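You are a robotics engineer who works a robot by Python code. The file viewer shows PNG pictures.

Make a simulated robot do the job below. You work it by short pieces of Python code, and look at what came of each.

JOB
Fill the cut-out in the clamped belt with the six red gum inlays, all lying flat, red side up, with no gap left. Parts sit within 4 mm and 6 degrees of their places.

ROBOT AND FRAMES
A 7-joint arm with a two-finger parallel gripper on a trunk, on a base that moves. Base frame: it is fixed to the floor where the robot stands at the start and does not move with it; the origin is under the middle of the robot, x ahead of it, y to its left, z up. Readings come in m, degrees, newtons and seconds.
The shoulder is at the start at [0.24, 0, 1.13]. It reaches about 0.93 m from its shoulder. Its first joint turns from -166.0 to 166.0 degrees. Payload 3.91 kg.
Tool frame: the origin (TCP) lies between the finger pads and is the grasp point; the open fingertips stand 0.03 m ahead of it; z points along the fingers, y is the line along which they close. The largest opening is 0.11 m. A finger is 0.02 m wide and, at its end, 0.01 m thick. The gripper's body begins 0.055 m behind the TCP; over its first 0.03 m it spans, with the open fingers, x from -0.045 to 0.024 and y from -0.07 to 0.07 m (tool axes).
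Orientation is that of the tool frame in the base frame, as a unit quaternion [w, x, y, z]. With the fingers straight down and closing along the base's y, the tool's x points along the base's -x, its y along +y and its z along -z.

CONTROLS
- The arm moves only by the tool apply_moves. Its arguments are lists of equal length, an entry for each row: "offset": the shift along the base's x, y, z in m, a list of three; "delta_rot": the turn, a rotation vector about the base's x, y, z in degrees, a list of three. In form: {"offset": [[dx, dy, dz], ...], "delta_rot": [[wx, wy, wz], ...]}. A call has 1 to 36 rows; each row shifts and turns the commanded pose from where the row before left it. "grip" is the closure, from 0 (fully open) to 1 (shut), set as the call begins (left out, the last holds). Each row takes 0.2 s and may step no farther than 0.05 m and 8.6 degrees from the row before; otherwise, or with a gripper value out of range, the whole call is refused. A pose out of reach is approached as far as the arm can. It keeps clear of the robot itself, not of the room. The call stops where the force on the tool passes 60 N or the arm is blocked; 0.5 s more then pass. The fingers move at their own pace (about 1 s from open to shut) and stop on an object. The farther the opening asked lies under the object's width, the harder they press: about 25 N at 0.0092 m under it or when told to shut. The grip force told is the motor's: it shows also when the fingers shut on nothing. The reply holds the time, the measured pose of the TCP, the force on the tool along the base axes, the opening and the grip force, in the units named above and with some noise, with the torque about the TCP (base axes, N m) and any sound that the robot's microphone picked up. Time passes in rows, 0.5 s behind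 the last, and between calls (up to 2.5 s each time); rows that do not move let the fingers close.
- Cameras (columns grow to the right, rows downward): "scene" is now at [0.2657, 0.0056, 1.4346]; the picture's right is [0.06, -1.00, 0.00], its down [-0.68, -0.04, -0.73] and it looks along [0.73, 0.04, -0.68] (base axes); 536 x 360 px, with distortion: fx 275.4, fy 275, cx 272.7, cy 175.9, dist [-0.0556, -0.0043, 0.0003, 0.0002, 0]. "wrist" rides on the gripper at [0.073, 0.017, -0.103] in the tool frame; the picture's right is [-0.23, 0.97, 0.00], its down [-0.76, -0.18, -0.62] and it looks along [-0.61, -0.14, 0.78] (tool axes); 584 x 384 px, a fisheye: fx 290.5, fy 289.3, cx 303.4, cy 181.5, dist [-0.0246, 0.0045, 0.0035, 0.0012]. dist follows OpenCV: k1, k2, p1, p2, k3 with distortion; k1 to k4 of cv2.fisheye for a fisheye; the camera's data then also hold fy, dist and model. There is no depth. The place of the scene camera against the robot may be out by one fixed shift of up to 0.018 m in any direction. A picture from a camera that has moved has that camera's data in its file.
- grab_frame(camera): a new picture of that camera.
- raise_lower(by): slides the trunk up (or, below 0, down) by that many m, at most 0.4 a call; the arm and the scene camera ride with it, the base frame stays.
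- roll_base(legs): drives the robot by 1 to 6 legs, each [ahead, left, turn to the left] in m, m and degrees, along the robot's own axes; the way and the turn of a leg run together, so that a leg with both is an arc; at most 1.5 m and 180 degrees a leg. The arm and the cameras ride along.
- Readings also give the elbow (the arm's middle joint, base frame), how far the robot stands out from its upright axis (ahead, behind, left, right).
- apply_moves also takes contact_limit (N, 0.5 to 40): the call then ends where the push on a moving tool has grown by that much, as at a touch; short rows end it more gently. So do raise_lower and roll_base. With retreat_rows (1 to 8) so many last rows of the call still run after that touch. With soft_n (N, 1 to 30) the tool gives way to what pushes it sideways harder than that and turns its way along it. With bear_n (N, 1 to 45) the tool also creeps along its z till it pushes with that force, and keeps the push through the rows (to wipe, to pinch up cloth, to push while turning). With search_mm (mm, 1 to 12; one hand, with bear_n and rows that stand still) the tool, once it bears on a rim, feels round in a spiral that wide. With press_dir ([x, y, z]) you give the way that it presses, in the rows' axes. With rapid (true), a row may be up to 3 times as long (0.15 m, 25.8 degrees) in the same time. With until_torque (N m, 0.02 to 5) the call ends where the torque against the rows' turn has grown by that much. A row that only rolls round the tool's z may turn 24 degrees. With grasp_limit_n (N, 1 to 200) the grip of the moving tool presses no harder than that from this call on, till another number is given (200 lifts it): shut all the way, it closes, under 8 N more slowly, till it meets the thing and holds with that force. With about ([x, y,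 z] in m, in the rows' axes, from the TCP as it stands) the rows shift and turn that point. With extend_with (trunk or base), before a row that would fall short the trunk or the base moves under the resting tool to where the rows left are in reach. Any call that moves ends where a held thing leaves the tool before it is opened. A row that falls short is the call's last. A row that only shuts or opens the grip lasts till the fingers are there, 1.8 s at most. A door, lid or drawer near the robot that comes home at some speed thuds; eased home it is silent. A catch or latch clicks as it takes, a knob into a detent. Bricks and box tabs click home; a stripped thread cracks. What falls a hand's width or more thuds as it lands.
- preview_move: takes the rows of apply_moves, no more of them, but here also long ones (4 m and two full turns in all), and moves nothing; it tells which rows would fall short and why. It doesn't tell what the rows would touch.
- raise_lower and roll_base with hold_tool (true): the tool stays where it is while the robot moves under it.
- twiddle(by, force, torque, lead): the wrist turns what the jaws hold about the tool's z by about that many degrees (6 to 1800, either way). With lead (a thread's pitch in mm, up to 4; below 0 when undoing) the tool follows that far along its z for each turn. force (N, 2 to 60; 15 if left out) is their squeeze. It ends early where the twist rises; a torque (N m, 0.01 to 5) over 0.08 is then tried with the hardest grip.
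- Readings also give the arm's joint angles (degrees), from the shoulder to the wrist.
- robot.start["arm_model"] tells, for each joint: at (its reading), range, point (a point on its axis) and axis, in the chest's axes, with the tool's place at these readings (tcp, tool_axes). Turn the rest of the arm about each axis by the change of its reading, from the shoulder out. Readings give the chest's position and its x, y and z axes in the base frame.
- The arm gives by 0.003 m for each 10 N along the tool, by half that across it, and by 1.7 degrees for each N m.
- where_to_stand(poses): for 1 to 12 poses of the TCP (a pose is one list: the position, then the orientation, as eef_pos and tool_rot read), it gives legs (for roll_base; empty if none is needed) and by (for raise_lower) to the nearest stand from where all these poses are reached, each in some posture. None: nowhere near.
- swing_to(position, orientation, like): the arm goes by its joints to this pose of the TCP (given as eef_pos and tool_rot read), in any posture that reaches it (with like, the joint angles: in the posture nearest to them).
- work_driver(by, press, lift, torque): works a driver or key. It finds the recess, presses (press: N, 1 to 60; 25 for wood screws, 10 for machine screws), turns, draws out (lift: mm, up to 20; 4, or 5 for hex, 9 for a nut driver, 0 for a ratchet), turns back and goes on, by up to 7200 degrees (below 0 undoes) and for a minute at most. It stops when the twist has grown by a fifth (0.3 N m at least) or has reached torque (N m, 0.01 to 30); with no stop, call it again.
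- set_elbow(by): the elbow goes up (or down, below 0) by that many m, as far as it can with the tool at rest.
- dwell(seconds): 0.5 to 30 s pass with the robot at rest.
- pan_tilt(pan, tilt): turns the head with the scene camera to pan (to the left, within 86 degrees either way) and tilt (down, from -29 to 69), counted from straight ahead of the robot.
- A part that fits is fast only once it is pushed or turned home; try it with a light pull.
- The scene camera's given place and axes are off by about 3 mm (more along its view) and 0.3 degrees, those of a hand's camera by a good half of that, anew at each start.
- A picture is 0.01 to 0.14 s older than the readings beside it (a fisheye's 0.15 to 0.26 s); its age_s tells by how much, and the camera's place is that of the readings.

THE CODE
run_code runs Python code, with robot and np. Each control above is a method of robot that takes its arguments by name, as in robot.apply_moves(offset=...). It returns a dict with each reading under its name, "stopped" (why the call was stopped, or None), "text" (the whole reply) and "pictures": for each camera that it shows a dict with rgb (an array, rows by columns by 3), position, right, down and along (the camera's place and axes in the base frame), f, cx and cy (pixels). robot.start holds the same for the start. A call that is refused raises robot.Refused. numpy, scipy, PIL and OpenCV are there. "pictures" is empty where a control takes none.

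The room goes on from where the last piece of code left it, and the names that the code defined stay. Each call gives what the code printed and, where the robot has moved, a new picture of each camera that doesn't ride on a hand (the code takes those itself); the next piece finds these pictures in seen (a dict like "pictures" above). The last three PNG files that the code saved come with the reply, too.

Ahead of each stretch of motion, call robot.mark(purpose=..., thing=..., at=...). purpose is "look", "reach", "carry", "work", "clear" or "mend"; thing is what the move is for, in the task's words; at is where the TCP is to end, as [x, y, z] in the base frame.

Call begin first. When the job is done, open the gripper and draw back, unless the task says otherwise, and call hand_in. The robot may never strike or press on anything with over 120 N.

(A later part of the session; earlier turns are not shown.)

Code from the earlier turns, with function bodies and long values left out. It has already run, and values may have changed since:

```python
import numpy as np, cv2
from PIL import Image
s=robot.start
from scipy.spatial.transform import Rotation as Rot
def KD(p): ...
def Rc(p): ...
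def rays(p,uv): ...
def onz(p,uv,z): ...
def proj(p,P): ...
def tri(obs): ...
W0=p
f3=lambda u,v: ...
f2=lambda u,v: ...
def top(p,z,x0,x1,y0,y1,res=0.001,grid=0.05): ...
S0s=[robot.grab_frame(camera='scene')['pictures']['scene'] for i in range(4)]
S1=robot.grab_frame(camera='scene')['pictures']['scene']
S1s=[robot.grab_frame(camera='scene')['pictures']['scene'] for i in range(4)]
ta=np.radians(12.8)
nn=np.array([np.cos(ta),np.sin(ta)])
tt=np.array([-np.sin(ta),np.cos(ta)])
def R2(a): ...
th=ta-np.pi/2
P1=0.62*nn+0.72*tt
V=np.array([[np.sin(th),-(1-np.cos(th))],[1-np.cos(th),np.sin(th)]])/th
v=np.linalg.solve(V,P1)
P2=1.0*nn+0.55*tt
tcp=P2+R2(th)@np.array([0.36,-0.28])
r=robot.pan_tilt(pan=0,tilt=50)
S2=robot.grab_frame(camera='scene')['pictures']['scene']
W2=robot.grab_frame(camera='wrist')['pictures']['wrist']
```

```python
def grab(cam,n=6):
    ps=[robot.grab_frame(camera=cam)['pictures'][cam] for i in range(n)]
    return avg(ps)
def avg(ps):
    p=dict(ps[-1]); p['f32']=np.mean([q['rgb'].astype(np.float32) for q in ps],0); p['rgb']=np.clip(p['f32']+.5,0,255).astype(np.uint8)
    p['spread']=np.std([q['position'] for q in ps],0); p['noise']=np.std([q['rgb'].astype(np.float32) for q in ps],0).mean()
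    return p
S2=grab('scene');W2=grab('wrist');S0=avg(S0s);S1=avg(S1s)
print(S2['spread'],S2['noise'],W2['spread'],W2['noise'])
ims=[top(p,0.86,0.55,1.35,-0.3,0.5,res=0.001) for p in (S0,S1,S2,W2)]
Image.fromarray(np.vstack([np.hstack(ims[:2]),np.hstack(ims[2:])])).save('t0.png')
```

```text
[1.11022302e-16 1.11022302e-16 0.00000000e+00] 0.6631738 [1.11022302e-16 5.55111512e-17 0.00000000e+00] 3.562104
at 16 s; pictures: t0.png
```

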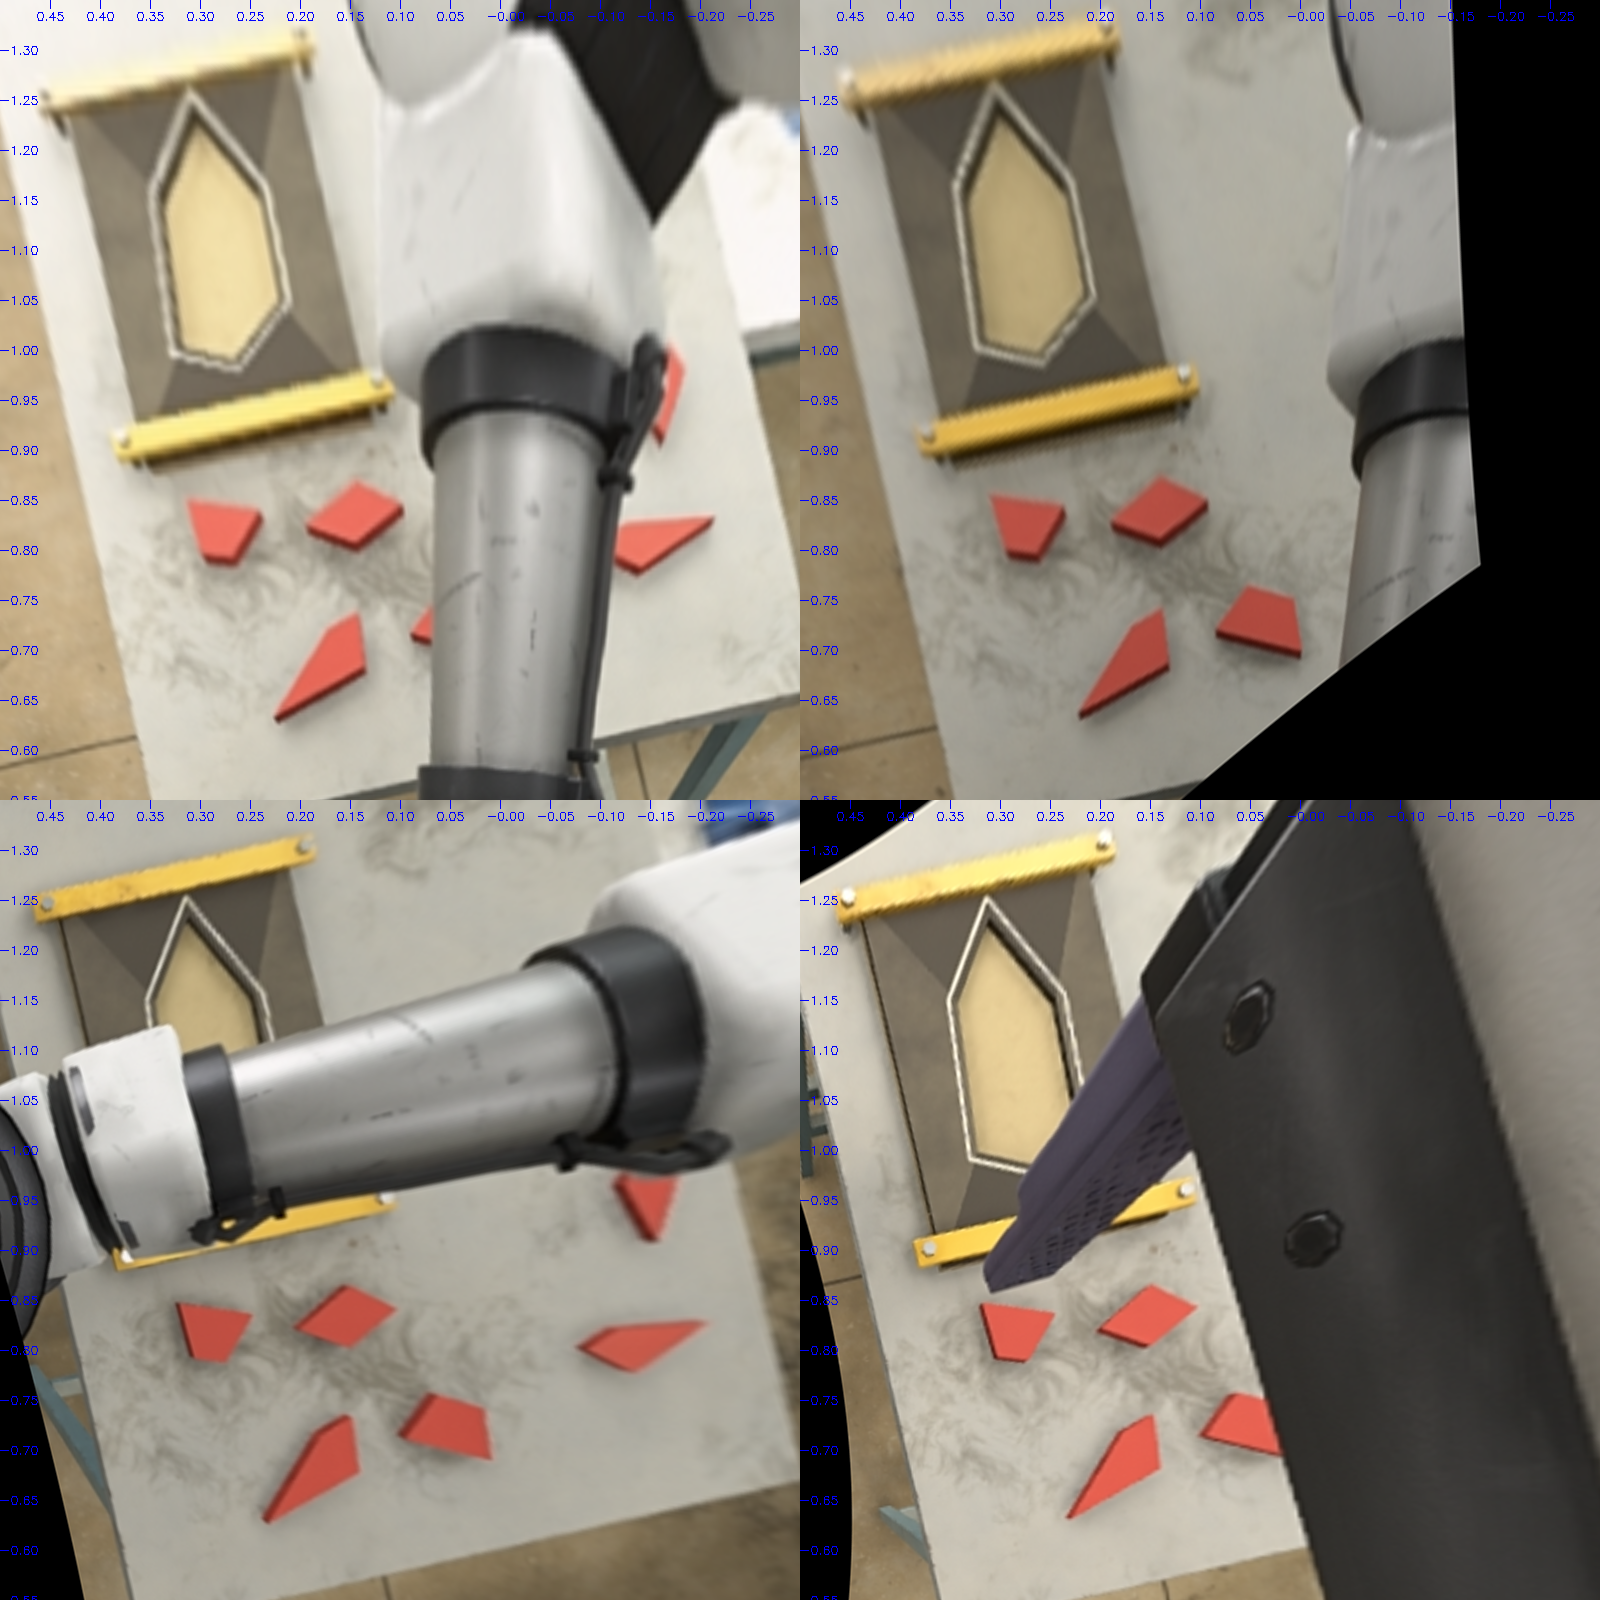

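```python
cen={'A':(0.82,0.285),'B':(0.835,0.153),'C':(0.685,0.185),'D':(0.725,0.05),'E':(0.805,-0.145),'F':(0.96,-0.15)}
rows=[]
for p in (S0,S2,W2):
    rows.append(np.hstack([top(p,0.86,c[0]-.075,c[0]+.075,c[1]-.075,c[1]+.075,res=0.0005,grid=0)[:300,:300] for c in cen.values()]))
Image.fromarray(np.vstack(rows)).save('t0.png')
Image.fromarray(np.hstack([top(p,0.863,0.95,1.29,0.19,0.38,res=0.0004,grid=0.02) for p in (S0,S1,S2,W2)])).save('t1.png')
```

```text
at 16 s; pictures: t0.png, t1.png
```

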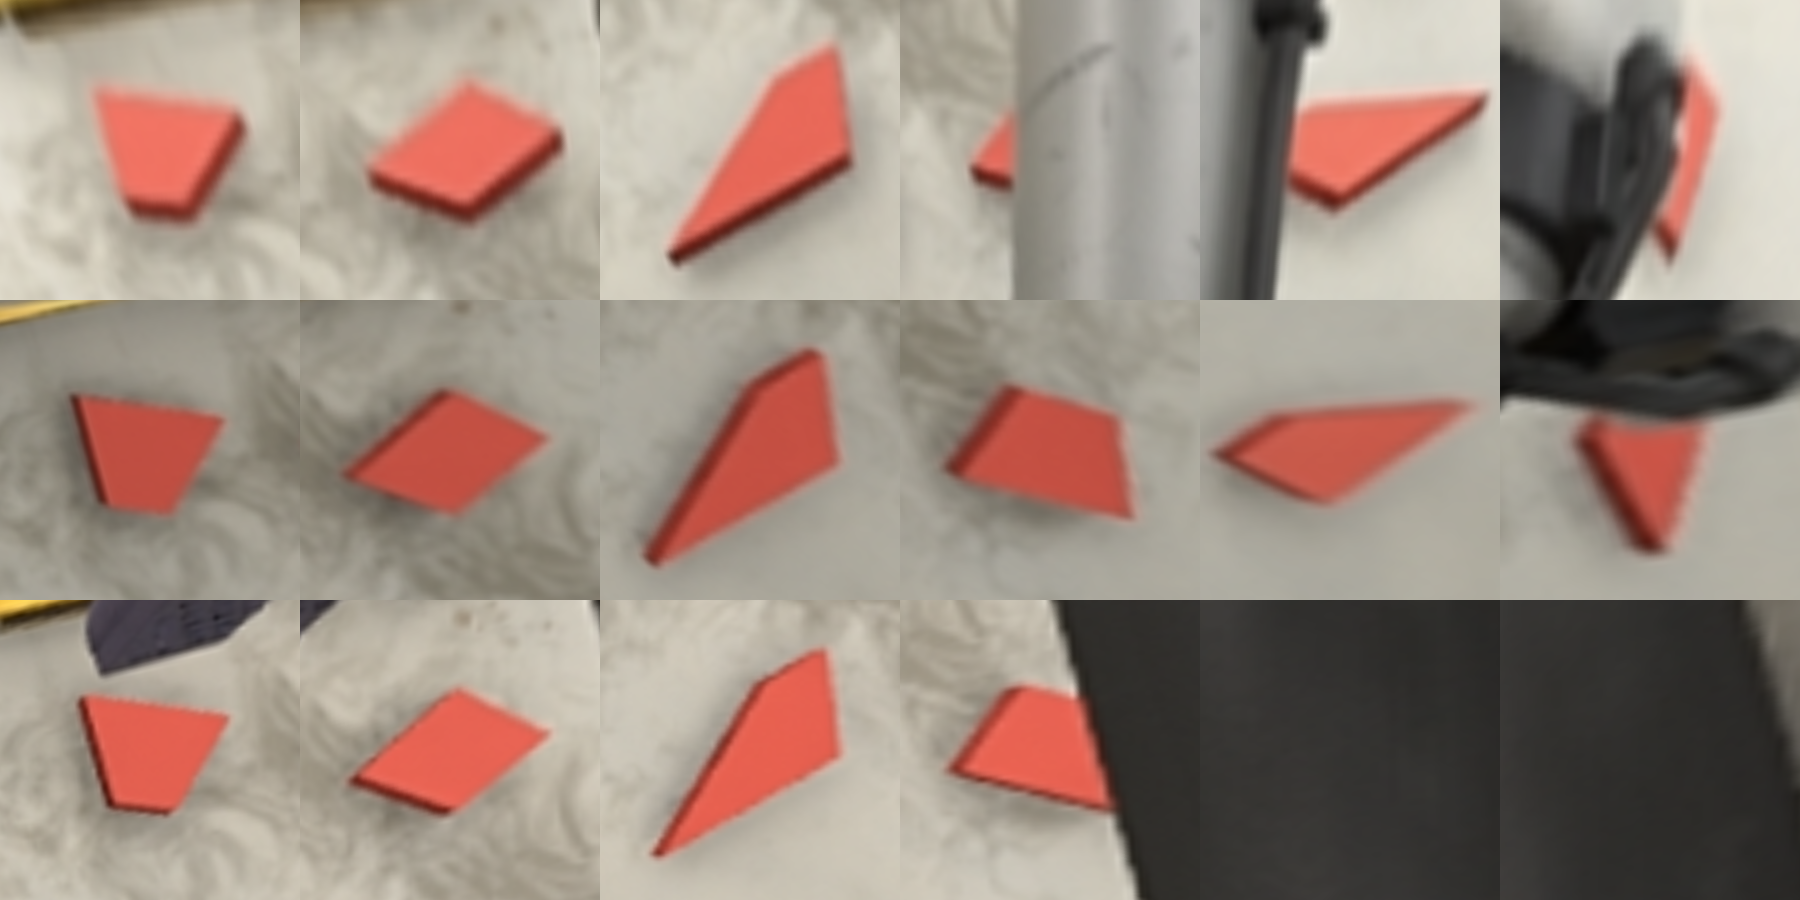

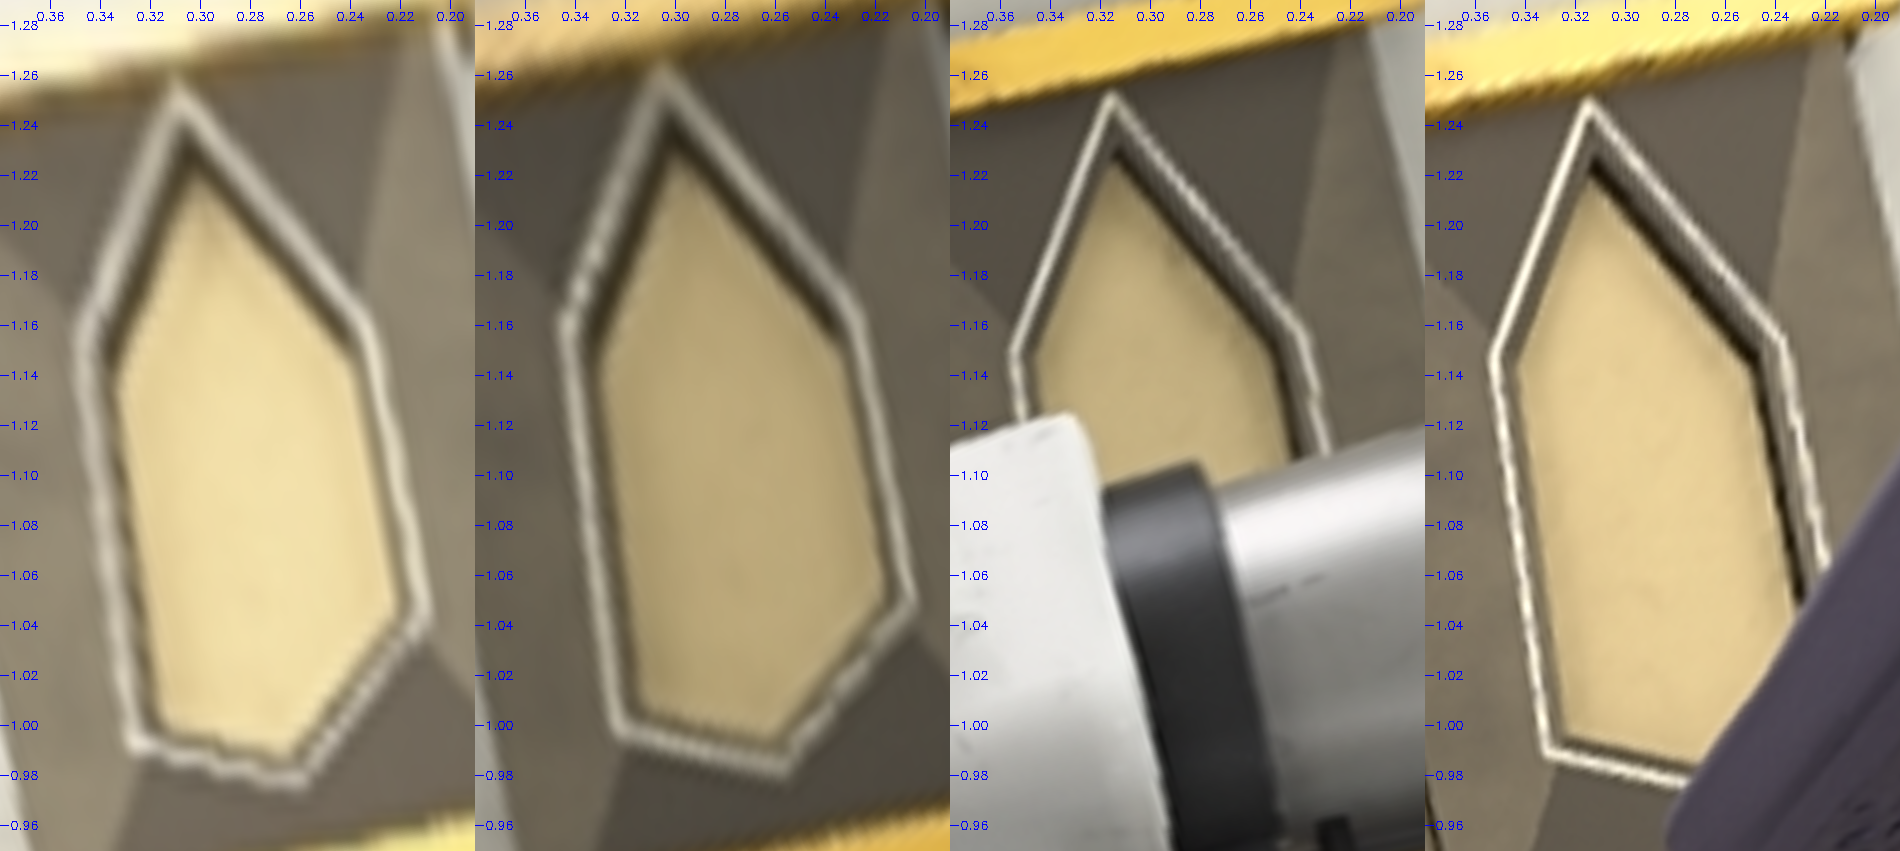

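```python
px={'A':[(86,96),(230,116),(174,208),(112,201)],'B':[(159,88),(250,132),(154,205),(55,174)],'C':[(226,48),(241,156),(55,259),(162,88)],
'D':[(122,87),(217,116),(236,221),(60,171)],'E':[(285,102),(134,204),(28,155),(88,114)],'F':[(168,252),(215,108),(184,52),(94,138)]}
def area(P): return 0.5*np.sum(P[:,0]*np.roll(P[:,1],-1)-P[:,1]*np.roll(P[:,0],-1))
def ccw(P): P=np.array(P,float); return P if area(P)>0 else P[::-1].copy()
def cent(P):
    Q=np.roll(P,-1,0); c=P[:,0]*Q[:,1]-P[:,1]*Q[:,0]; return ((P+Q)*c[:,None]).sum(0)/(3*c.sum())
def desc(P):
    e=np.roll(P,-1,0)-P; L=np.linalg.norm(e,axis=1); a=np.arctan2(e[:,1],e[:,0]); ang=180-np.degrees((a-np.roll(a,1))%(2*np.pi))
    return 'L %s ang %s area %.0f'%(np.round(L*1000,1),np.round(ang,1),area(P)*1e6)
PC={k:ccw([(cen[k][0]+.075-v*.0005,cen[k][1]+.075-u*.0005) for u,v in px[k]]) for k in px}
HX=ccw([(1.29-v*.0004,0.38-u*.0004) for u,v in [(167,150),(337,352),(392,629),(280,776),(139,740),(88,362)]])
for k in PC: print(k,desc(PC[k]))
print(desc(HX),sum(area(P) for P in PC.values())*1e6)
try:
    import shapely; print(shapely.__version__)
except Exception as e: print(e)
import os; print(os.cpu_count())
```

```text
A L [31.2 53.9 72.7 54.1] ang [110.3 114.9  66.6  68.2] area 2587
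B L [51.9 60.3 50.5 67.5] ang [ 57.  125.4  63.1 114.6] area 2826
C L [100.9 106.3  54.5  37.7] ang [154.   29.  111.1  65.9] area 3537
D L [91.5 53.4 49.7 52.2] ang [ 69.4  63.9 117.2 109.5] area 3414
E L [36.3 58.4 91.1 98.7] ang [149.1  59.2 121.2  30.6] area 3196
F L [75.7 32.  62.2 68. ] ang [ 51.1 133.   75.3 100.7] area 2965
L [152.6  58.2  73.9 113.  105.6  90.5] ang [151.9 112.  113.  131.5 151.1  60.5] area 19806 18524.24999999997
No module named 'shapely'
2
at 16 s; pictures: none, as the robot has not moved
```

```python
from scipy.optimize import least_squares
def xf(P,q,c=None):
    c=cent(P) if c is None else c
    return (P-c)@R2(q[2]).T+q[:2]
def nrm(P,i):
    e=P[(i+1)%len(P)]-P[i]; e=e/np.linalg.norm(e); return np.array([e[1],-e[0]])
def edir(P,i):
    e=P[(i+1)%len(P)]-P[i]; return np.arctan2(e[1],e[0])
SP={'A':2,'B':3,'C':1,'D':0,'E':2,'F':3}
WALL=[('A',0,3),('C',3,3),('C',0,4),('F',0,2),('F',1,3),('E',3,5),('E',0,0),('B',1,0),('D',2,0),('D',3,1)]
PAIR=[('A',1,'C',2),('A',3,'F',2),('B',0,'E',1),('B',2,'D',1),('E',2,'C',1),('F',3,'D',0),('B',3,'A',2)]
def gaps(T,H):
    gw=[[-(T[k][(i+j)%4]-H[w])@nrm(H,w) for j in(0,1)] for k,i,w in WALL]
    gp=[[(T[k][(i+j)%4]-T[m][l])@nrm(T[m],l) for j in(0,1)] for k,i,m,l in PAIR]
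    return np.array(gw),np.array(gp)
def tile(PC,H):
    ks=list('ABCDEF'); sd=np.arctan2(*(H[5]-H[2])[::-1])
    x0=np.concatenate([[*cent(H),(sd+(np.pi if k in 'ACF' else 0))-edir(PC[k],SP[k])] for k in ks]+[[0.001,0.002]])
    def T(x): return {k:xf(PC[k],x[3*i:3*i+3]) for i,k in enumerate(ks)}
    def res(x):
        gw,gp=gaps(T(x),H); return np.r_[gw.ravel()-x[-2],gp.ravel()-x[-1]]*1000
    o=least_squares(res,x0); return T(o.x),o
TG,o=tile(PC,HX); print(o.x[-2:],np.round(o.fun,1))
def drawpoly(im,P,x1,y1,res,col,txt=None):
    q=np.c_[(y1-P[:,1])/res,(x1-P[:,0])/res]; cv2.polylines(im,[np.round(q*16).astype(np.int32)],True,col,1,cv2.LINE_AA,4)
    if txt: cv2.putText(im,txt,tuple(int(v) for v in q.mean(0)),0,0.7,col,2)
def graspof(P,k):
    i=SP[k]; j=(i+2)%4
    a1=edir(P,i); a2=edir(P,j)+np.pi; a=a1+((a2-a1+np.pi)%(2*np.pi)-np.pi)/2
    u=np.array([np.cos(a),np.sin(a)]); v=np.array([-u[1],u[0]])
    s1=sorted([P[i]@u,P[(i+1)%4]@u]); s2=sorted([P[j]@u,P[(j+1)%4]@u]); lo=max(s1[0],s2[0]); hi=min(s1[1],s2[1])
    c=cent(P)@u; sc=(lo+hi)/2 if hi-lo<0.024 else np.clip(c,lo+.012,hi-.012)
    w=[ (P[e]@nrm(P,e)-sc*u@nrm(P,e))/(v@nrm(P,e)) for e in(i,j)]
    return dict(p=sc*u+np.mean(w)*v,a=np.degrees(a)%360,w=abs(w[0]-w[1]),ov=hi-lo,off=c-sc)
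im=top(W2,0.863,0.95,1.29,0.19,0.38,res=0.0004,grid=0.02)
for k in TG:
    drawpoly(im,TG[k],1.29,0.38,0.0004,(255,0,0),k); g=graspof(PC[k],k); h=graspof(TG[k],k)
    print(k,{a:np.round(b,4) for a,b in g.items()},np.round(h['p'],4),round(h['a'],1))
Image.fromarray(im).save('t1.png')
```

```text
[0.00078362 0.00156828] [ 1.8  1.5 -1.2 -0.4  1.7 -1.3 -0.4  0.6 -0.8 -1.2 -0.1 -0.2 -1.5  0.2
  2.4  1.1 -1.4 -0.5 -1.7  1.5  1.2 -1.1 -2.6  2.8 -0.4  0.2  1.  -1.2
 -1.2 -0.2 -3.8  1.8  1.9  1.5]
A {'p': array([0.8174, 0.2848]), 'a': np.float64(82.8256), 'w': np.float64(0.0498), 'ov': np.float64(0.0312), 'off': np.float64(0.0)} [1.0866 0.2606] 190.0
B {'p': array([0.8353, 0.1509]), 'a': np.float64(128.419), 'w': np.float64(0.0442), 'ov': np.float64(0.0383), 'off': np.float64(0.0)} [1.0922 0.3125] 7.7
C {'p': array([0.6992, 0.1594]), 'a': np.float64(300.4907), 'w': np.float64(0.0493), 'ov': np.float64(0.0168), 'off': np.float64(-0.0214)} [1.132  0.2671] 190.9
D {'p': array([0.7256, 0.0456]), 'a': np.float64(253.5826), 'w': np.float64(0.0484), 'ov': np.float64(0.0497), 'off': np.float64(0.0)} [1.0228 0.3041] 9.3
E {'p': array([ 0.8005, -0.1255]), 'a': np.float64(304.1925), 'w': np.float64(0.0501), 'ov': np.float64(0.0063), 'off': np.float64(0.0178)} [1.144  0.3199] 10.2
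F {'p': array([ 0.9737, -0.1525]), 'a': np.float64(210.9781), 'w': np.float64(0.0596), 'ov': np.float64(0.0183), 'off': np.float64(0.0108)} [1.0429 0.2543] 192.5
at 16 s; pictures: t1.png
```

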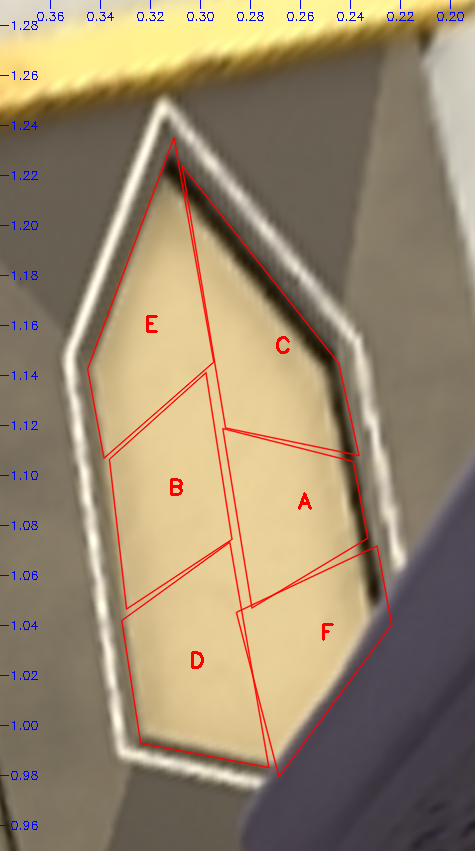

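```python
ST=r
def Rq(q): return Rot.from_quat([q[1],q[2],q[3],q[0]]).as_matrix()
def Rpsi(psi):
    a=np.radians(psi); return np.array([[np.cos(a),np.sin(a),0],[np.sin(a),-np.cos(a),0],[0,0,-1]]).T
def qof(R): x=Rot.from_matrix(R).as_quat(); return [float(v) for v in (x[3],x[0],x[1],x[2])]
for st,w in ((s,W0),(ST,W2)):
    R=Rq(st['tool_rot']); print(R.T@(w['position']-st['eef_pos'])); print(np.round((R.T@Rc(w)).T,4))
def yawof(R): return np.degrees(np.arctan2(R[1,0],R[0,0]))%360
def brief(r):
    R=Rq(r['tool_rot']); print('t',r['t'],'pos',r['eef_pos'],'yaw %.2f'%yawof(R),'tilt',np.round(np.degrees(R[:2,2]),2),'F',r['force'],'T',r['wrist_torque'],'w',r['gripper_width'],'gf',r['grip_force'],'\n   q',r['joint angles'],'elbow',r['elbow'],'chest z',r['chest position'][2],'stopped',r['stopped'])
def plan(wps,psi=None,dpsi=None,vmax=0.04,wmax=7.5,nmin=3,rot_span=(0,1),p0=None,R0=None):
    """smooth rows: Bezier through control points wps, ends at wps[-1], yaw psi"""
    from scipy.special import comb
    p0=np.array(ST['eef_pos']) if p0 is None else np.array(p0); R0=Rq(ST['tool_rot']) if R0 is None else R0
    C=np.array([p0]+[np.array(w,float) for w in wps]); m=len(C)-1; u=np.linspace(0,1,400)
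    B=sum(comb(m,i)*(u**i*(1-u)**(m-i))[:,None]*C[i] for i in range(m+1)); sl=np.r_[0,np.cumsum(np.linalg.norm(np.diff(B,axis=0),axis=1))]
    rv=np.zeros(3) if psi is None else Rot.from_matrix(Rpsi(psi)@R0.T).as_rotvec(degrees=True)
    for n in range(nmin,37):
        k=np.arange(n)+.5; ramp=min(3,n/2); v=np.minimum(1,np.minimum(k,n-k)/ramp); f=np.r_[0,np.cumsum(v)]/v.sum()
        P=np.array([np.interp(f*sl[-1],sl,B[:,j]) for j in range(3)]).T if sl[-1]>1e-9 else np.tile(p0,(n+1,1))
        g=np.clip((f-rot_span[0])/(rot_span[1]-rot_span[0]),0,1)
        off=np.diff(P,axis=0); dr=np.diff(g)[:,None]*rv
        if np.linalg.norm(off,axis=1).max()<=vmax and np.linalg.norm(dr,axis=1).max()<=wmax: break
    return dict(offset=off.tolist(),delta_rot=dr.tolist())
def go(rows,**kw):
    global ST
    ST=robot.apply_moves(**rows,**kw); brief(ST); return ST
poses=[[0.8005,-0.1255,0.89,*qof(Rpsi(124))],[0.974,-0.1525,0.89,*qof(Rpsi(211))],[1.023,0.304,0.89,*qof(Rpsi(9))],[0.817,0.285,0.89,*qof(Rpsi(263))],[1.144,0.32,0.89,*qof(Rpsi(190))]]
print(robot.where_to_stand(poses=poses)['text'])
for ps in poses: print(robot.where_to_stand(poses=[ps])['text'].replace('\n',' '))
print(robot.preview_move(**plan([[0.8005,-0.1255,0.96]],124))['text'])
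```

```text
[ 0.07186326  0.01833773 -0.10303674]
[[-0.2278  0.9737 -0.0026]
 [-0.7622 -0.18   -0.6219]
 [-0.606  -0.1397  0.7831]]
[ 0.07346815  0.01806105 -0.1032    ]
[[-2.265e-01  9.740e-01  9.000e-04]
 [-7.609e-01 -1.764e-01 -6.244e-01]
 [-6.080e-01 -1.421e-01  7.811e-01]]
legs: [[0.15, -0.075, 0.0]]
by: -0.3
legs: [[0.15, -0.075, 0.0]] by: 0.0
legs: [[0.15, -0.075, 0.0]] by: 0.0
legs: [] by: 0.0
legs: [] by: 0.0
legs: [] by: 0.0
every row is in reach
at 16 s; pictures: scene
```

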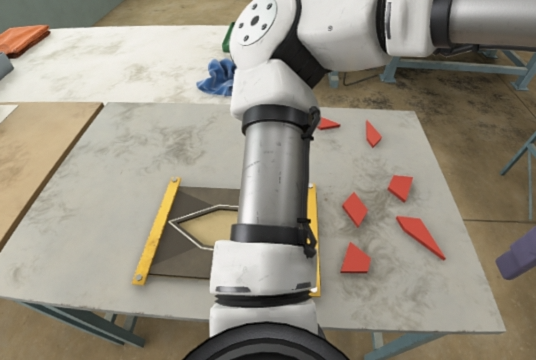

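```python
robot.mark(purpose='reach',thing='red gum inlay',at=[0.8005,-0.1255,0.888])
ST=robot.roll_base(legs=[[0.06,0,0]]); print(ST['text'])
W3=grab('wrist'); S3=grab('scene'); LOG=[(ST,W3)]
rows=plan([[0.8005+0.012,-0.1255-0.016,0.97]],124.2)
print(len(rows['offset']),robot.preview_move(**rows)['text'])
print(robot.preview_move(**plan([[0.974,-0.153,0.885]],211))['text'])
```

```text
t: 17.5
eef_pos: [0.6967, 0.3339, 1.203]
tool_rot: [0.0, 0.603, 0.798, 0.0]
force: [-0.4, 0.6, -0.2]
wrist_torque: [0.02, -0.02, 0.01]
gripper_width: 0.11
grip_force: 0.1
joint angles: [-2.8, 111.9, 52.7, 121.5, 50.4, 106.5, 47.8]
elbow: [1.0108, 0.2094, 1.2828]
trunk travel left (down, up): [-0.645, 0.037]
robot x, y, heading: [0.8668, 0.7593, -74.3]
stands out: [0.645, 0.34, 0.34, 0.351]
chest position: [0.9059, 0.6239, 1.1305]
chest axes: [[0.2736, -0.9618, -0.0006], [0.9618, 0.2736, 0.0], [0.0001, -0.0005, 1.0]]
head pan, tilt: [0.1, 49.9]
17 every row is in reach
every row is in reach
at 18 s; pictures: scene
```

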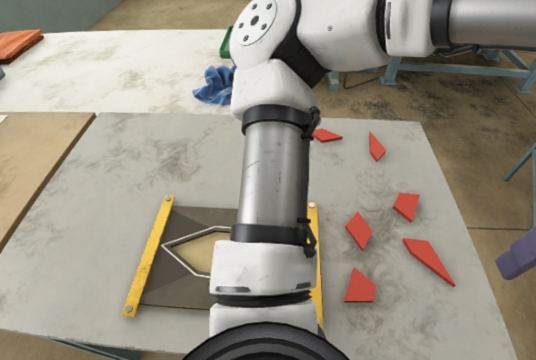

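```python
def gof(w): return float(1-w/0.11)
def snap(save=True,n=8):
    w=grab('wrist',n); LOG.append((ST,w))
    R=Rq(ST['tool_rot']); print('img',len(LOG)-1,'cam in tool',np.round(1000*R.T@(w['position']-ST['eef_pos']),2),np.round(Rot.from_matrix(R.T@Rc(w)@RC0.T).as_rotvec(degrees=True),2))
    if save: Image.fromarray(w['rgb']).resize((1168,768),Image.LANCZOS).save('w0.png')
    return w
RC0=Rq(s['tool_rot']).T@Rc(W0)
R=Rq(ST['tool_rot']);print(np.round(1000*R.T@(W3['position']-ST['eef_pos']),2))
go(plan([[0.78,-0.03,1.08],[0.8005,-0.1255,0.955]],124.2),grip=gof(0.076))
w=snap()
```

```text
[  73.13   17.75 -103.5 ]
t 21.4 pos [0.8012, -0.1249, 0.9542] yaw 124.46 tilt [-0.2   0.11] F [-0.8, 0.5, 0.3] T [0.01, -0.01, 0.02] w 0.0762 gf 0.0 
   q [-1.3, 94.0, 92.0, 57.2, 85.3, 90.4, 105.5] elbow [1.0084, 0.1731, 1.1511] chest z 1.1288 stopped None
img 1 cam in tool [  73.37   18.02 -102.97] [ 0.24 -0.04  0.07]
at 21 s; pictures: scene, w0.png
```

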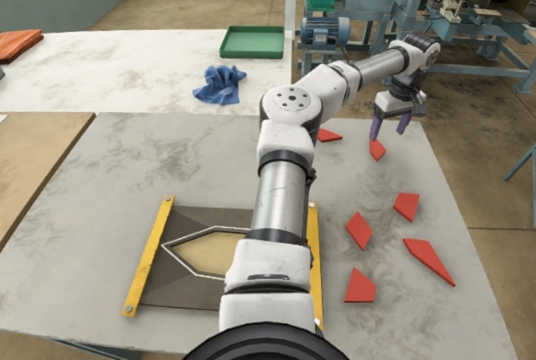

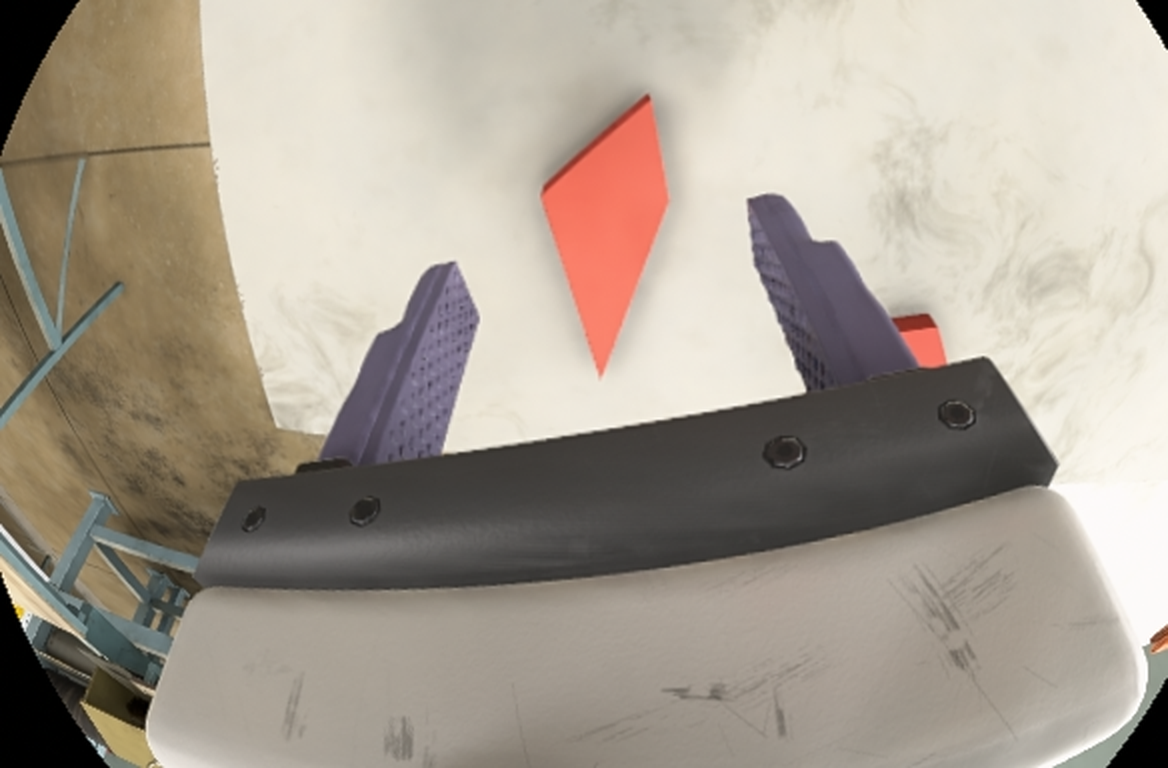

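```python
from scipy.ndimage import map_coordinates
def samp(img,uv):
    sh=uv.shape[:-1]; u=uv.reshape(-1,2)
    return np.stack([map_coordinates(img[...,c],[u[:,1],u[:,0]],order=1,mode='nearest') for c in range(3)],-1).reshape(sh+(3,))
BODY=np.zeros((384,584),np.uint8)
cv2.fillPoly(BODY,[(np.array([(236,479),(420,456),(600,428),(800,393),(988,355),(1060,465),(1150,640),(1150,768),(140,768),(190,585)])/2).astype(np.int32)],1)
def occ(p):
    if 'occ' in p: return p['occ']
    f=cv2.GaussianBlur(p['f32'],(0,0),1.0)
    m=((f[...,2]>f[...,1]*1.12+3)&(f[...,2]>f[...,0]*1.0)).astype(np.uint8)
    m=cv2.morphologyEx(m,cv2.MORPH_OPEN,np.ones((3,3),np.uint8)); m=cv2.morphologyEx(m,cv2.MORPH_CLOSE,np.ones((7,7),np.uint8))
    m=cv2.dilate(m|BODY,cv2.getStructuringElement(cv2.MORPH_ELLIPSE,(9,9))); m[:3]=1;m[-3:]=1;m[:,:3]=1;m[:,-3:]=1
    p['occ']=m; return m
def isred(c): return (c[...,0]>1.5*c[...,1])&(c[...,0]>50)
def edgepts(p,A,B,n3,rng=4,hw=2.0,test=None,trim=3,step=1.5,mincon=20):
    """edge points near the projected 3D segment A-B; n3 = 3D direction of 'outside'"""
    L=np.linalg.norm(np.diff(proj(p,[A,B]),axis=0)); m=int((L-2*trim)/step)
    if m<2: return np.zeros((0,2))
    f=np.linspace(trim/L,1-trim/L,m); P=A+(B-A)*f[:,None]; uv=proj(p,P); t=proj(p,P+(B-A)*1e-3)-uv; t/=np.linalg.norm(t,axis=1)[:,None]
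    n=np.c_[t[:,1],-t[:,0]]; n*=np.sign(((proj(p,P+n3*1e-4)-uv)*n).sum(1))[:,None]
    out=[];ds=0.25; ss=np.arange(-rng-hw-1,rng+hw+1.01,ds); k=int(round(hw/ds))
    prof=sum(samp(p['f32'],uv[:,None]+ss[None,:,None]*n[:,None]+d*t[:,None]) for d in(-.7,0,.7))/3
    M=occ(p) if p['model']=='fisheye' else np.zeros(p['f32'].shape[:2])
    for i in range(m):
        u=np.round(uv[i]).astype(int)
        if not(0<=u[0]<M.shape[1] and 0<=u[1]<M.shape[0]) or M[u[1],u[0]]: continue
        pr=prof[i]; idx=np.where(abs(ss)<=rng)[0]; g=np.linalg.norm(pr[idx+3]-pr[idx-3],axis=1)
        if test is not None: g=g*test(pr[idx-k],pr[idx+k])
        if g.max()<=0: continue
        j=idx[g.argmax()]; ok=True
        for it in range(2):
            ci,co=pr[j-k],pr[j+k]; d=ci-co
            if np.linalg.norm(d)<mincon: ok=False;break
            a=(pr[j-k:j+k+1]-co)@d/(d@d); cr=np.where((a[:-1]>=.5)&(a[1:]<.5))[0]
            if len(cr)==0: ok=False;break
            c=cr[np.argmin(abs(cr-k))]; s0=ss[j-k+c]+ds*(a[c]-.5)/(a[c]-a[c+1]); j=int(np.clip(round((s0-ss[0])/ds),k,len(ss)-k-1))
        if ok: out.append(uv[i]+s0*n[i])
    return np.array(out).reshape(-1,2)
def linres(p,d,A,B):
    n=np.cross(A-p['position'],B-p['position']); return d@n/np.linalg.norm(n)*p['f']
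t_sil=lambda a,b: isred(a)&~isred(b)
t_top=lambda a,b: isred(a)&isred(b)&(a[...,0]>b[...,0]+12)
def P3(P,z): return np.c_[P,np.full(len(P),z)]
def piece_obs(p,V,Vb,rng=4):
    """V, Vb: 3D top and bottom corners. returns list (edge, is_bottom, pixels)"""
    obs=[]; up=V[0]-Vb[0]; up/=np.linalg.norm(up)
    for i in range(4):
        j=(i+1)%4; n=np.cross(V[j]-V[i],up); n/=np.linalg.norm(n)
        vis=(p['position']-V[i])@n>0
        if not vis: obs.append((i,0,edgepts(p,V[i],V[j],n,rng,test=t_sil))); continue
        dm=(Vb[i]+Vb[j])/2-p['position']; wd=abs(linres(p,dm/np.linalg.norm(dm),V[i],V[j]))
        if wd>3: obs.append((i,0,edgepts(p,V[i],V[j],n,min(rng,max(2,wd*.6)),hw=min(2,wd/2),test=t_top)))
        obs.append((i,1,edgepts(p,Vb[i],Vb[j],n,rng,test=t_sil)))
    return [o for o in obs if len(o[2])>=3]
def fit_piece(ps,P,zt,th,fitz=False,fitth=True,rngs=(8,4,2),verbose=True):
    x=np.r_[P.ravel(),zt,th]*1000
    for rng in rngs:
        x0=x.copy(); VV=lambda x:(P3(x[:8].reshape(4,2),x[8])/1000,P3(x[:8].reshape(4,2),x[8]-x[9])/1000)
        O=[(p,i,b,rays(p,uv),uv) for p in ps for i,b,uv in piece_obs(p,*VV(x),rng)]
        def res(x):
            V=VV(x); return np.concatenate([linres(p,d,V[b][i],V[b][(i+1)%4]) for p,i,b,d,_ in O]+[(x[:8]-x0[:8])*.01])
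        free=np.r_[np.ones(8,bool),fitz,fitth and rng<=4]
        def full(y): z=x0.copy(); z[free]=y; return z
        o=least_squares(lambda y:res(full(y)),x0[free],loss='soft_l1',f_scale=0.3); x=full(o.x)
    Pn=x[:8].reshape(4,2)/1000
    if verbose: print(desc(Pn),'zt %.2f th %.2f rms %.3f'%(x[8],x[9],np.sqrt(np.mean(o.fun**2))),[(i,b,len(d)) for p,i,b,d,_ in O])
    return Pn,x[8]/1000,x[9]/1000,O
def overlay(p,polys=(),pts=(),fn='o.png',box=None,sc=4):
    if box is None: box=(120,0,480,260)
    im=cv2.resize(p['rgb'][box[1]:box[3],box[0]:box[2]],None,fx=sc,fy=sc,interpolation=cv2.INTER_CUBIC)
    T=lambda uv:np.round(((uv-box[:2]+.5)*sc-.5)*16).astype(np.int32)
    for V,col in polys:
        Q=np.vstack([V[i]+(V[(i+1)%len(V)]-V[i])*np.linspace(0,1,20)[:,None] for i in range(len(V))]); cv2.polylines(im,[T(proj(p,Q))],True,col,1,cv2.LINE_AA,4)
    for uv in pts:
        for q in T(uv): cv2.circle(im,(int(q[0]),int(q[1])),20,(0,255,0),-1,cv2.LINE_AA,4)
    Image.fromarray(im).save(fn)
WE1=w
P,zt,th,O=fit_piece([w],PC['E'],0.86,0.008)
P,zt,th,O=fit_piece([w],P,0.86,0.008)
print(P,PC['E'],graspof(P,'E'))
overlay(w,[(P3(P,zt),(0,0,255))],[o[4] for o in O])
for st,ww in [(s,W0)]+LOG: print(ww['position'],Rc(ww)[2])
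for k in 'ABC': fit_piece([W2,W3],PC[k],0.86,0.008,fitz=True,fitth=False)
```

```text
L [40.  53.6 90.5 89.1] ang [152.   58.2 119.5  30.4] area 2950 zt 860.00 th 8.10 rms 0.078 [(0, 0, 31), (1, 1, 43), (2, 0, 60), (3, 0, 59)]
L [40.  53.6 90.5 89.1] ang [152.   58.1 119.5  30.4] area 2951 zt 860.00 th 8.01 rms 0.082 [(0, 0, 31), (1, 1, 43), (2, 0, 60), (3, 0, 59)]
[[ 0.82398634 -0.12138993]
 [ 0.80240992 -0.08765189]
 [ 0.77927722 -0.13604309]
 [ 0.83120074 -0.21020338]] [[ 0.823  -0.114 ]
 [ 0.8025 -0.084 ]
 [ 0.778  -0.137 ]
 [ 0.829  -0.2125]] {'p': array([ 0.80174216, -0.12864262]), 'a': np.float64(303.7989618998448), 'w': np.float64(0.04530430094687499), 'ov': np.float64(0.012694113404258967), 'off': np.float64(0.015907914875377793)}
[ 0.2887 -0.2629  1.3068] [ 6.36107382e-04  6.22222543e-01 -7.82840151e-01]
[0.6938 0.4091 1.3065] [-4.94357361e-04  6.23281230e-01 -7.81997611e-01]
[ 0.7749 -0.0544  1.0574] [-0.00400111  0.62080953 -0.78395122]
L [34.1 61.3 79.  55. ] ang [125.  101.2  67.8  66. ] area 3011 zt 833.04 th 8.00 rms 0.490 [(0, 1, 7), (1, 0, 16), (2, 0, 22), (3, 1, 15), (0, 1, 8), (1, 0, 17), (2, 0, 24), (3, 1, 16)]
L [54.6 64.2 54.6 70.1] ang [ 61.2 121.4  65.6 111.8] area 3272 zt 846.58 th 8.00 rms 0.577 [(0, 1, 12), (1, 0, 12), (2, 0, 12), (3, 1, 15), (0, 1, 14), (1, 0, 14), (2, 0, 13), (3, 1, 17)]
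L [106.5 108.5  57.1  37. ] ang [151.2  29.5 111.7  67.5] area 3822 zt 849.67 th 8.00 rms 0.123 [(0, 1, 33), (1, 0, 30), (2, 0, 15), (3, 1, 6), (0, 1, 35), (1, 0, 33), (2, 0, 16), (3, 1, 8)]
at 21 s; pictures: o.png
```

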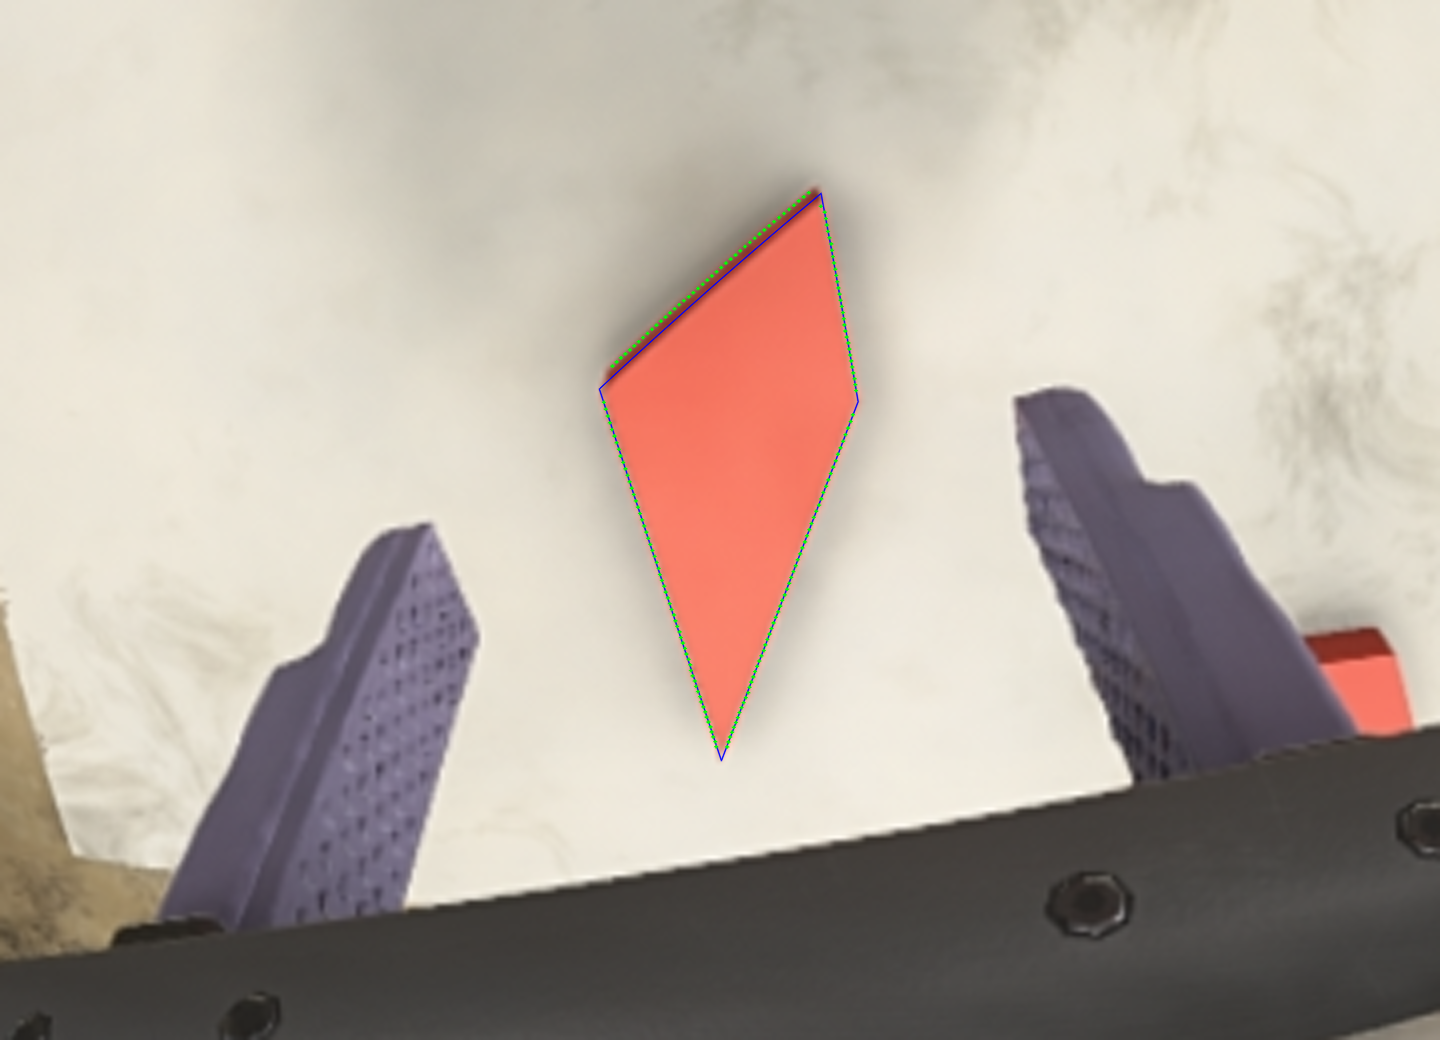

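```python
MS=[(s,W0)]
def mount():
    global MT,MR
    L=MS+LOG
    MT=np.mean([Rq(a['tool_rot']).T@(b['position']-a['eef_pos']) for a,b in L],0)
    MR=Rot.from_matrix([Rq(a['tool_rot']).T@Rc(b) for a,b in L]).mean().as_matrix()
mount(); print(MT,MR.T)
def intool(p):
    q=dict(p); q['position']=MT.copy(); q['right'],q['down'],q['along']=MR.T; return q
def toolpose(p):
    R=Rc(p)@MR.T; return np.array(p['position'])-R@MT,R
print(onz(intool(w),[(227.1,130.4),(239.6,158.9),(373.4,99.4),(376.6,127.6)],0.03)*1000)
print(onz(intool(W0),[f2(402,277),f2(427,329),f2(811,188),f2(813,245)],0.03)*1000)
print(toolpose(w))
S4=grab('scene')
for z in (0.85,0.86,0.87):
    print(z)
    for k,a in (('E',w),('A',W3),('B',W3),('C',W3)):
        Pa=onz(a,proj(a,P3(P if k=='E' else PC[k],0.86)),z)[:,:2]; Pb=onz(S4,proj(S4,P3(P if k=='E' else PC[k],0.86)),z)[:,:2]
        Pa=fit_piece([a],Pa,z,0.008,fitth=False,rngs=(3,2,2),verbose=False)[0]; Pb=fit_piece([S4],Pb,z,0.008,fitth=False,rngs=(3,2,2),verbose=False)[0]
        print(k,np.round((cent(Pa)-cent(Pb))*1000,1),desc(Pa),'|',round(area(Pb)*1e6))
overlay(w,box=(190,110,260,190),sc=10,fn='a.png');overlay(w,box=(355,80,425,160),sc=10,fn='b.png')
```

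```text
[ 0.07279043  0.01803327 -0.10317049] [[-2.27369700e-01  9.73808484e-01 -2.37606370e-04]
 [-7.61874523e-01 -1.78038249e-01 -6.22775717e-01]
 [-6.06506579e-01 -1.41419301e-01  7.82400377e-01]]
[[ 12.64591377 -37.53941269  30.        ]
 [ -6.41243118 -37.24086126  30.        ]
 [ 12.75600397  39.87181066  30.        ]
 [ -3.74332189  39.77377031  30.        ]]
[[ 12.11386035 -54.04814956  30.        ]
 [ -6.07176387 -53.96901712  30.        ]
 [ 13.12735424  56.81930868  30.        ]
 [ -3.52043026  56.38810879  30.        ]]
(array([ 0.80060813, -0.12457907,  0.95404727]), array([[-5.64548394e-01,  8.25385675e-01, -4.85782905e-03],
       [ 8.25392958e-01,  5.64558080e-01,  7.99400345e-04],
       [ 3.40234023e-03, -3.55831771e-03, -9.99987881e-01]]))
0.85
E [5.4 3.8] L [42.2 56.4 95.2 93.6] ang [152.   58.2 119.5  30.4] area 3261 | 3345
A [ 7.3 -4. ] L [30.6 58.3 73.9 53.2] ang [124.5 101.9  67.8  65.8] area 2664 | 2783
B [ 6.5 -2.4] L [54.1 63.5 53.8 69.6] ang [ 61.1 121.3  65.9 111.7] area 3208 | 3299
C [ 8.9 -3.7] L [105.9 108.3  57.   37.2] ang [151.7  29.5 111.7  67.1] area 3802 | 4038
0.86
E [ 1.4 -3.2] L [40.  53.6 90.5 89.1] ang [152.   58.1 119.5  30.4] area 2951 | 3219
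A [ 2.4 -5.1] L [29.8 56.9 72.3 52. ] ang [124.8 101.7  67.8  65.6] area 2541 | 2683
B [ 1.6 -3.2] L [52.1 62.4 52.6 66.8] ang [ 62.7 119.7  65.9 111.7] area 3044 | 3180
C [ 4.5 -4.3] L [103.6 105.8  55.7  36.3] ang [151.7  29.5 111.7  67.1] area 3629 | 3884
0.87
E [ -2.6 -10.2] L [37.9 50.9 85.9 84.6] ang [152.   58.1 119.4  30.4] area 2655 | 3096
A [-2.6 -6.2] L [29.1 55.6 70.6 50.8] ang [124.8 101.8  67.8  65.6] area 2425 | 2585
B [-3.5 -3.4] L [51.6 60.6 51.5 66.4] ang [ 61.1 121.3  65.9 111.7] area 2923 | 3063
C [ 0.1 -4.9] L [101.2 103.3  54.5  35.4] ang [151.7  29.5 111.7  67.1] area 3459 | 3734
at 21 s; pictures: a.png, b.png
```

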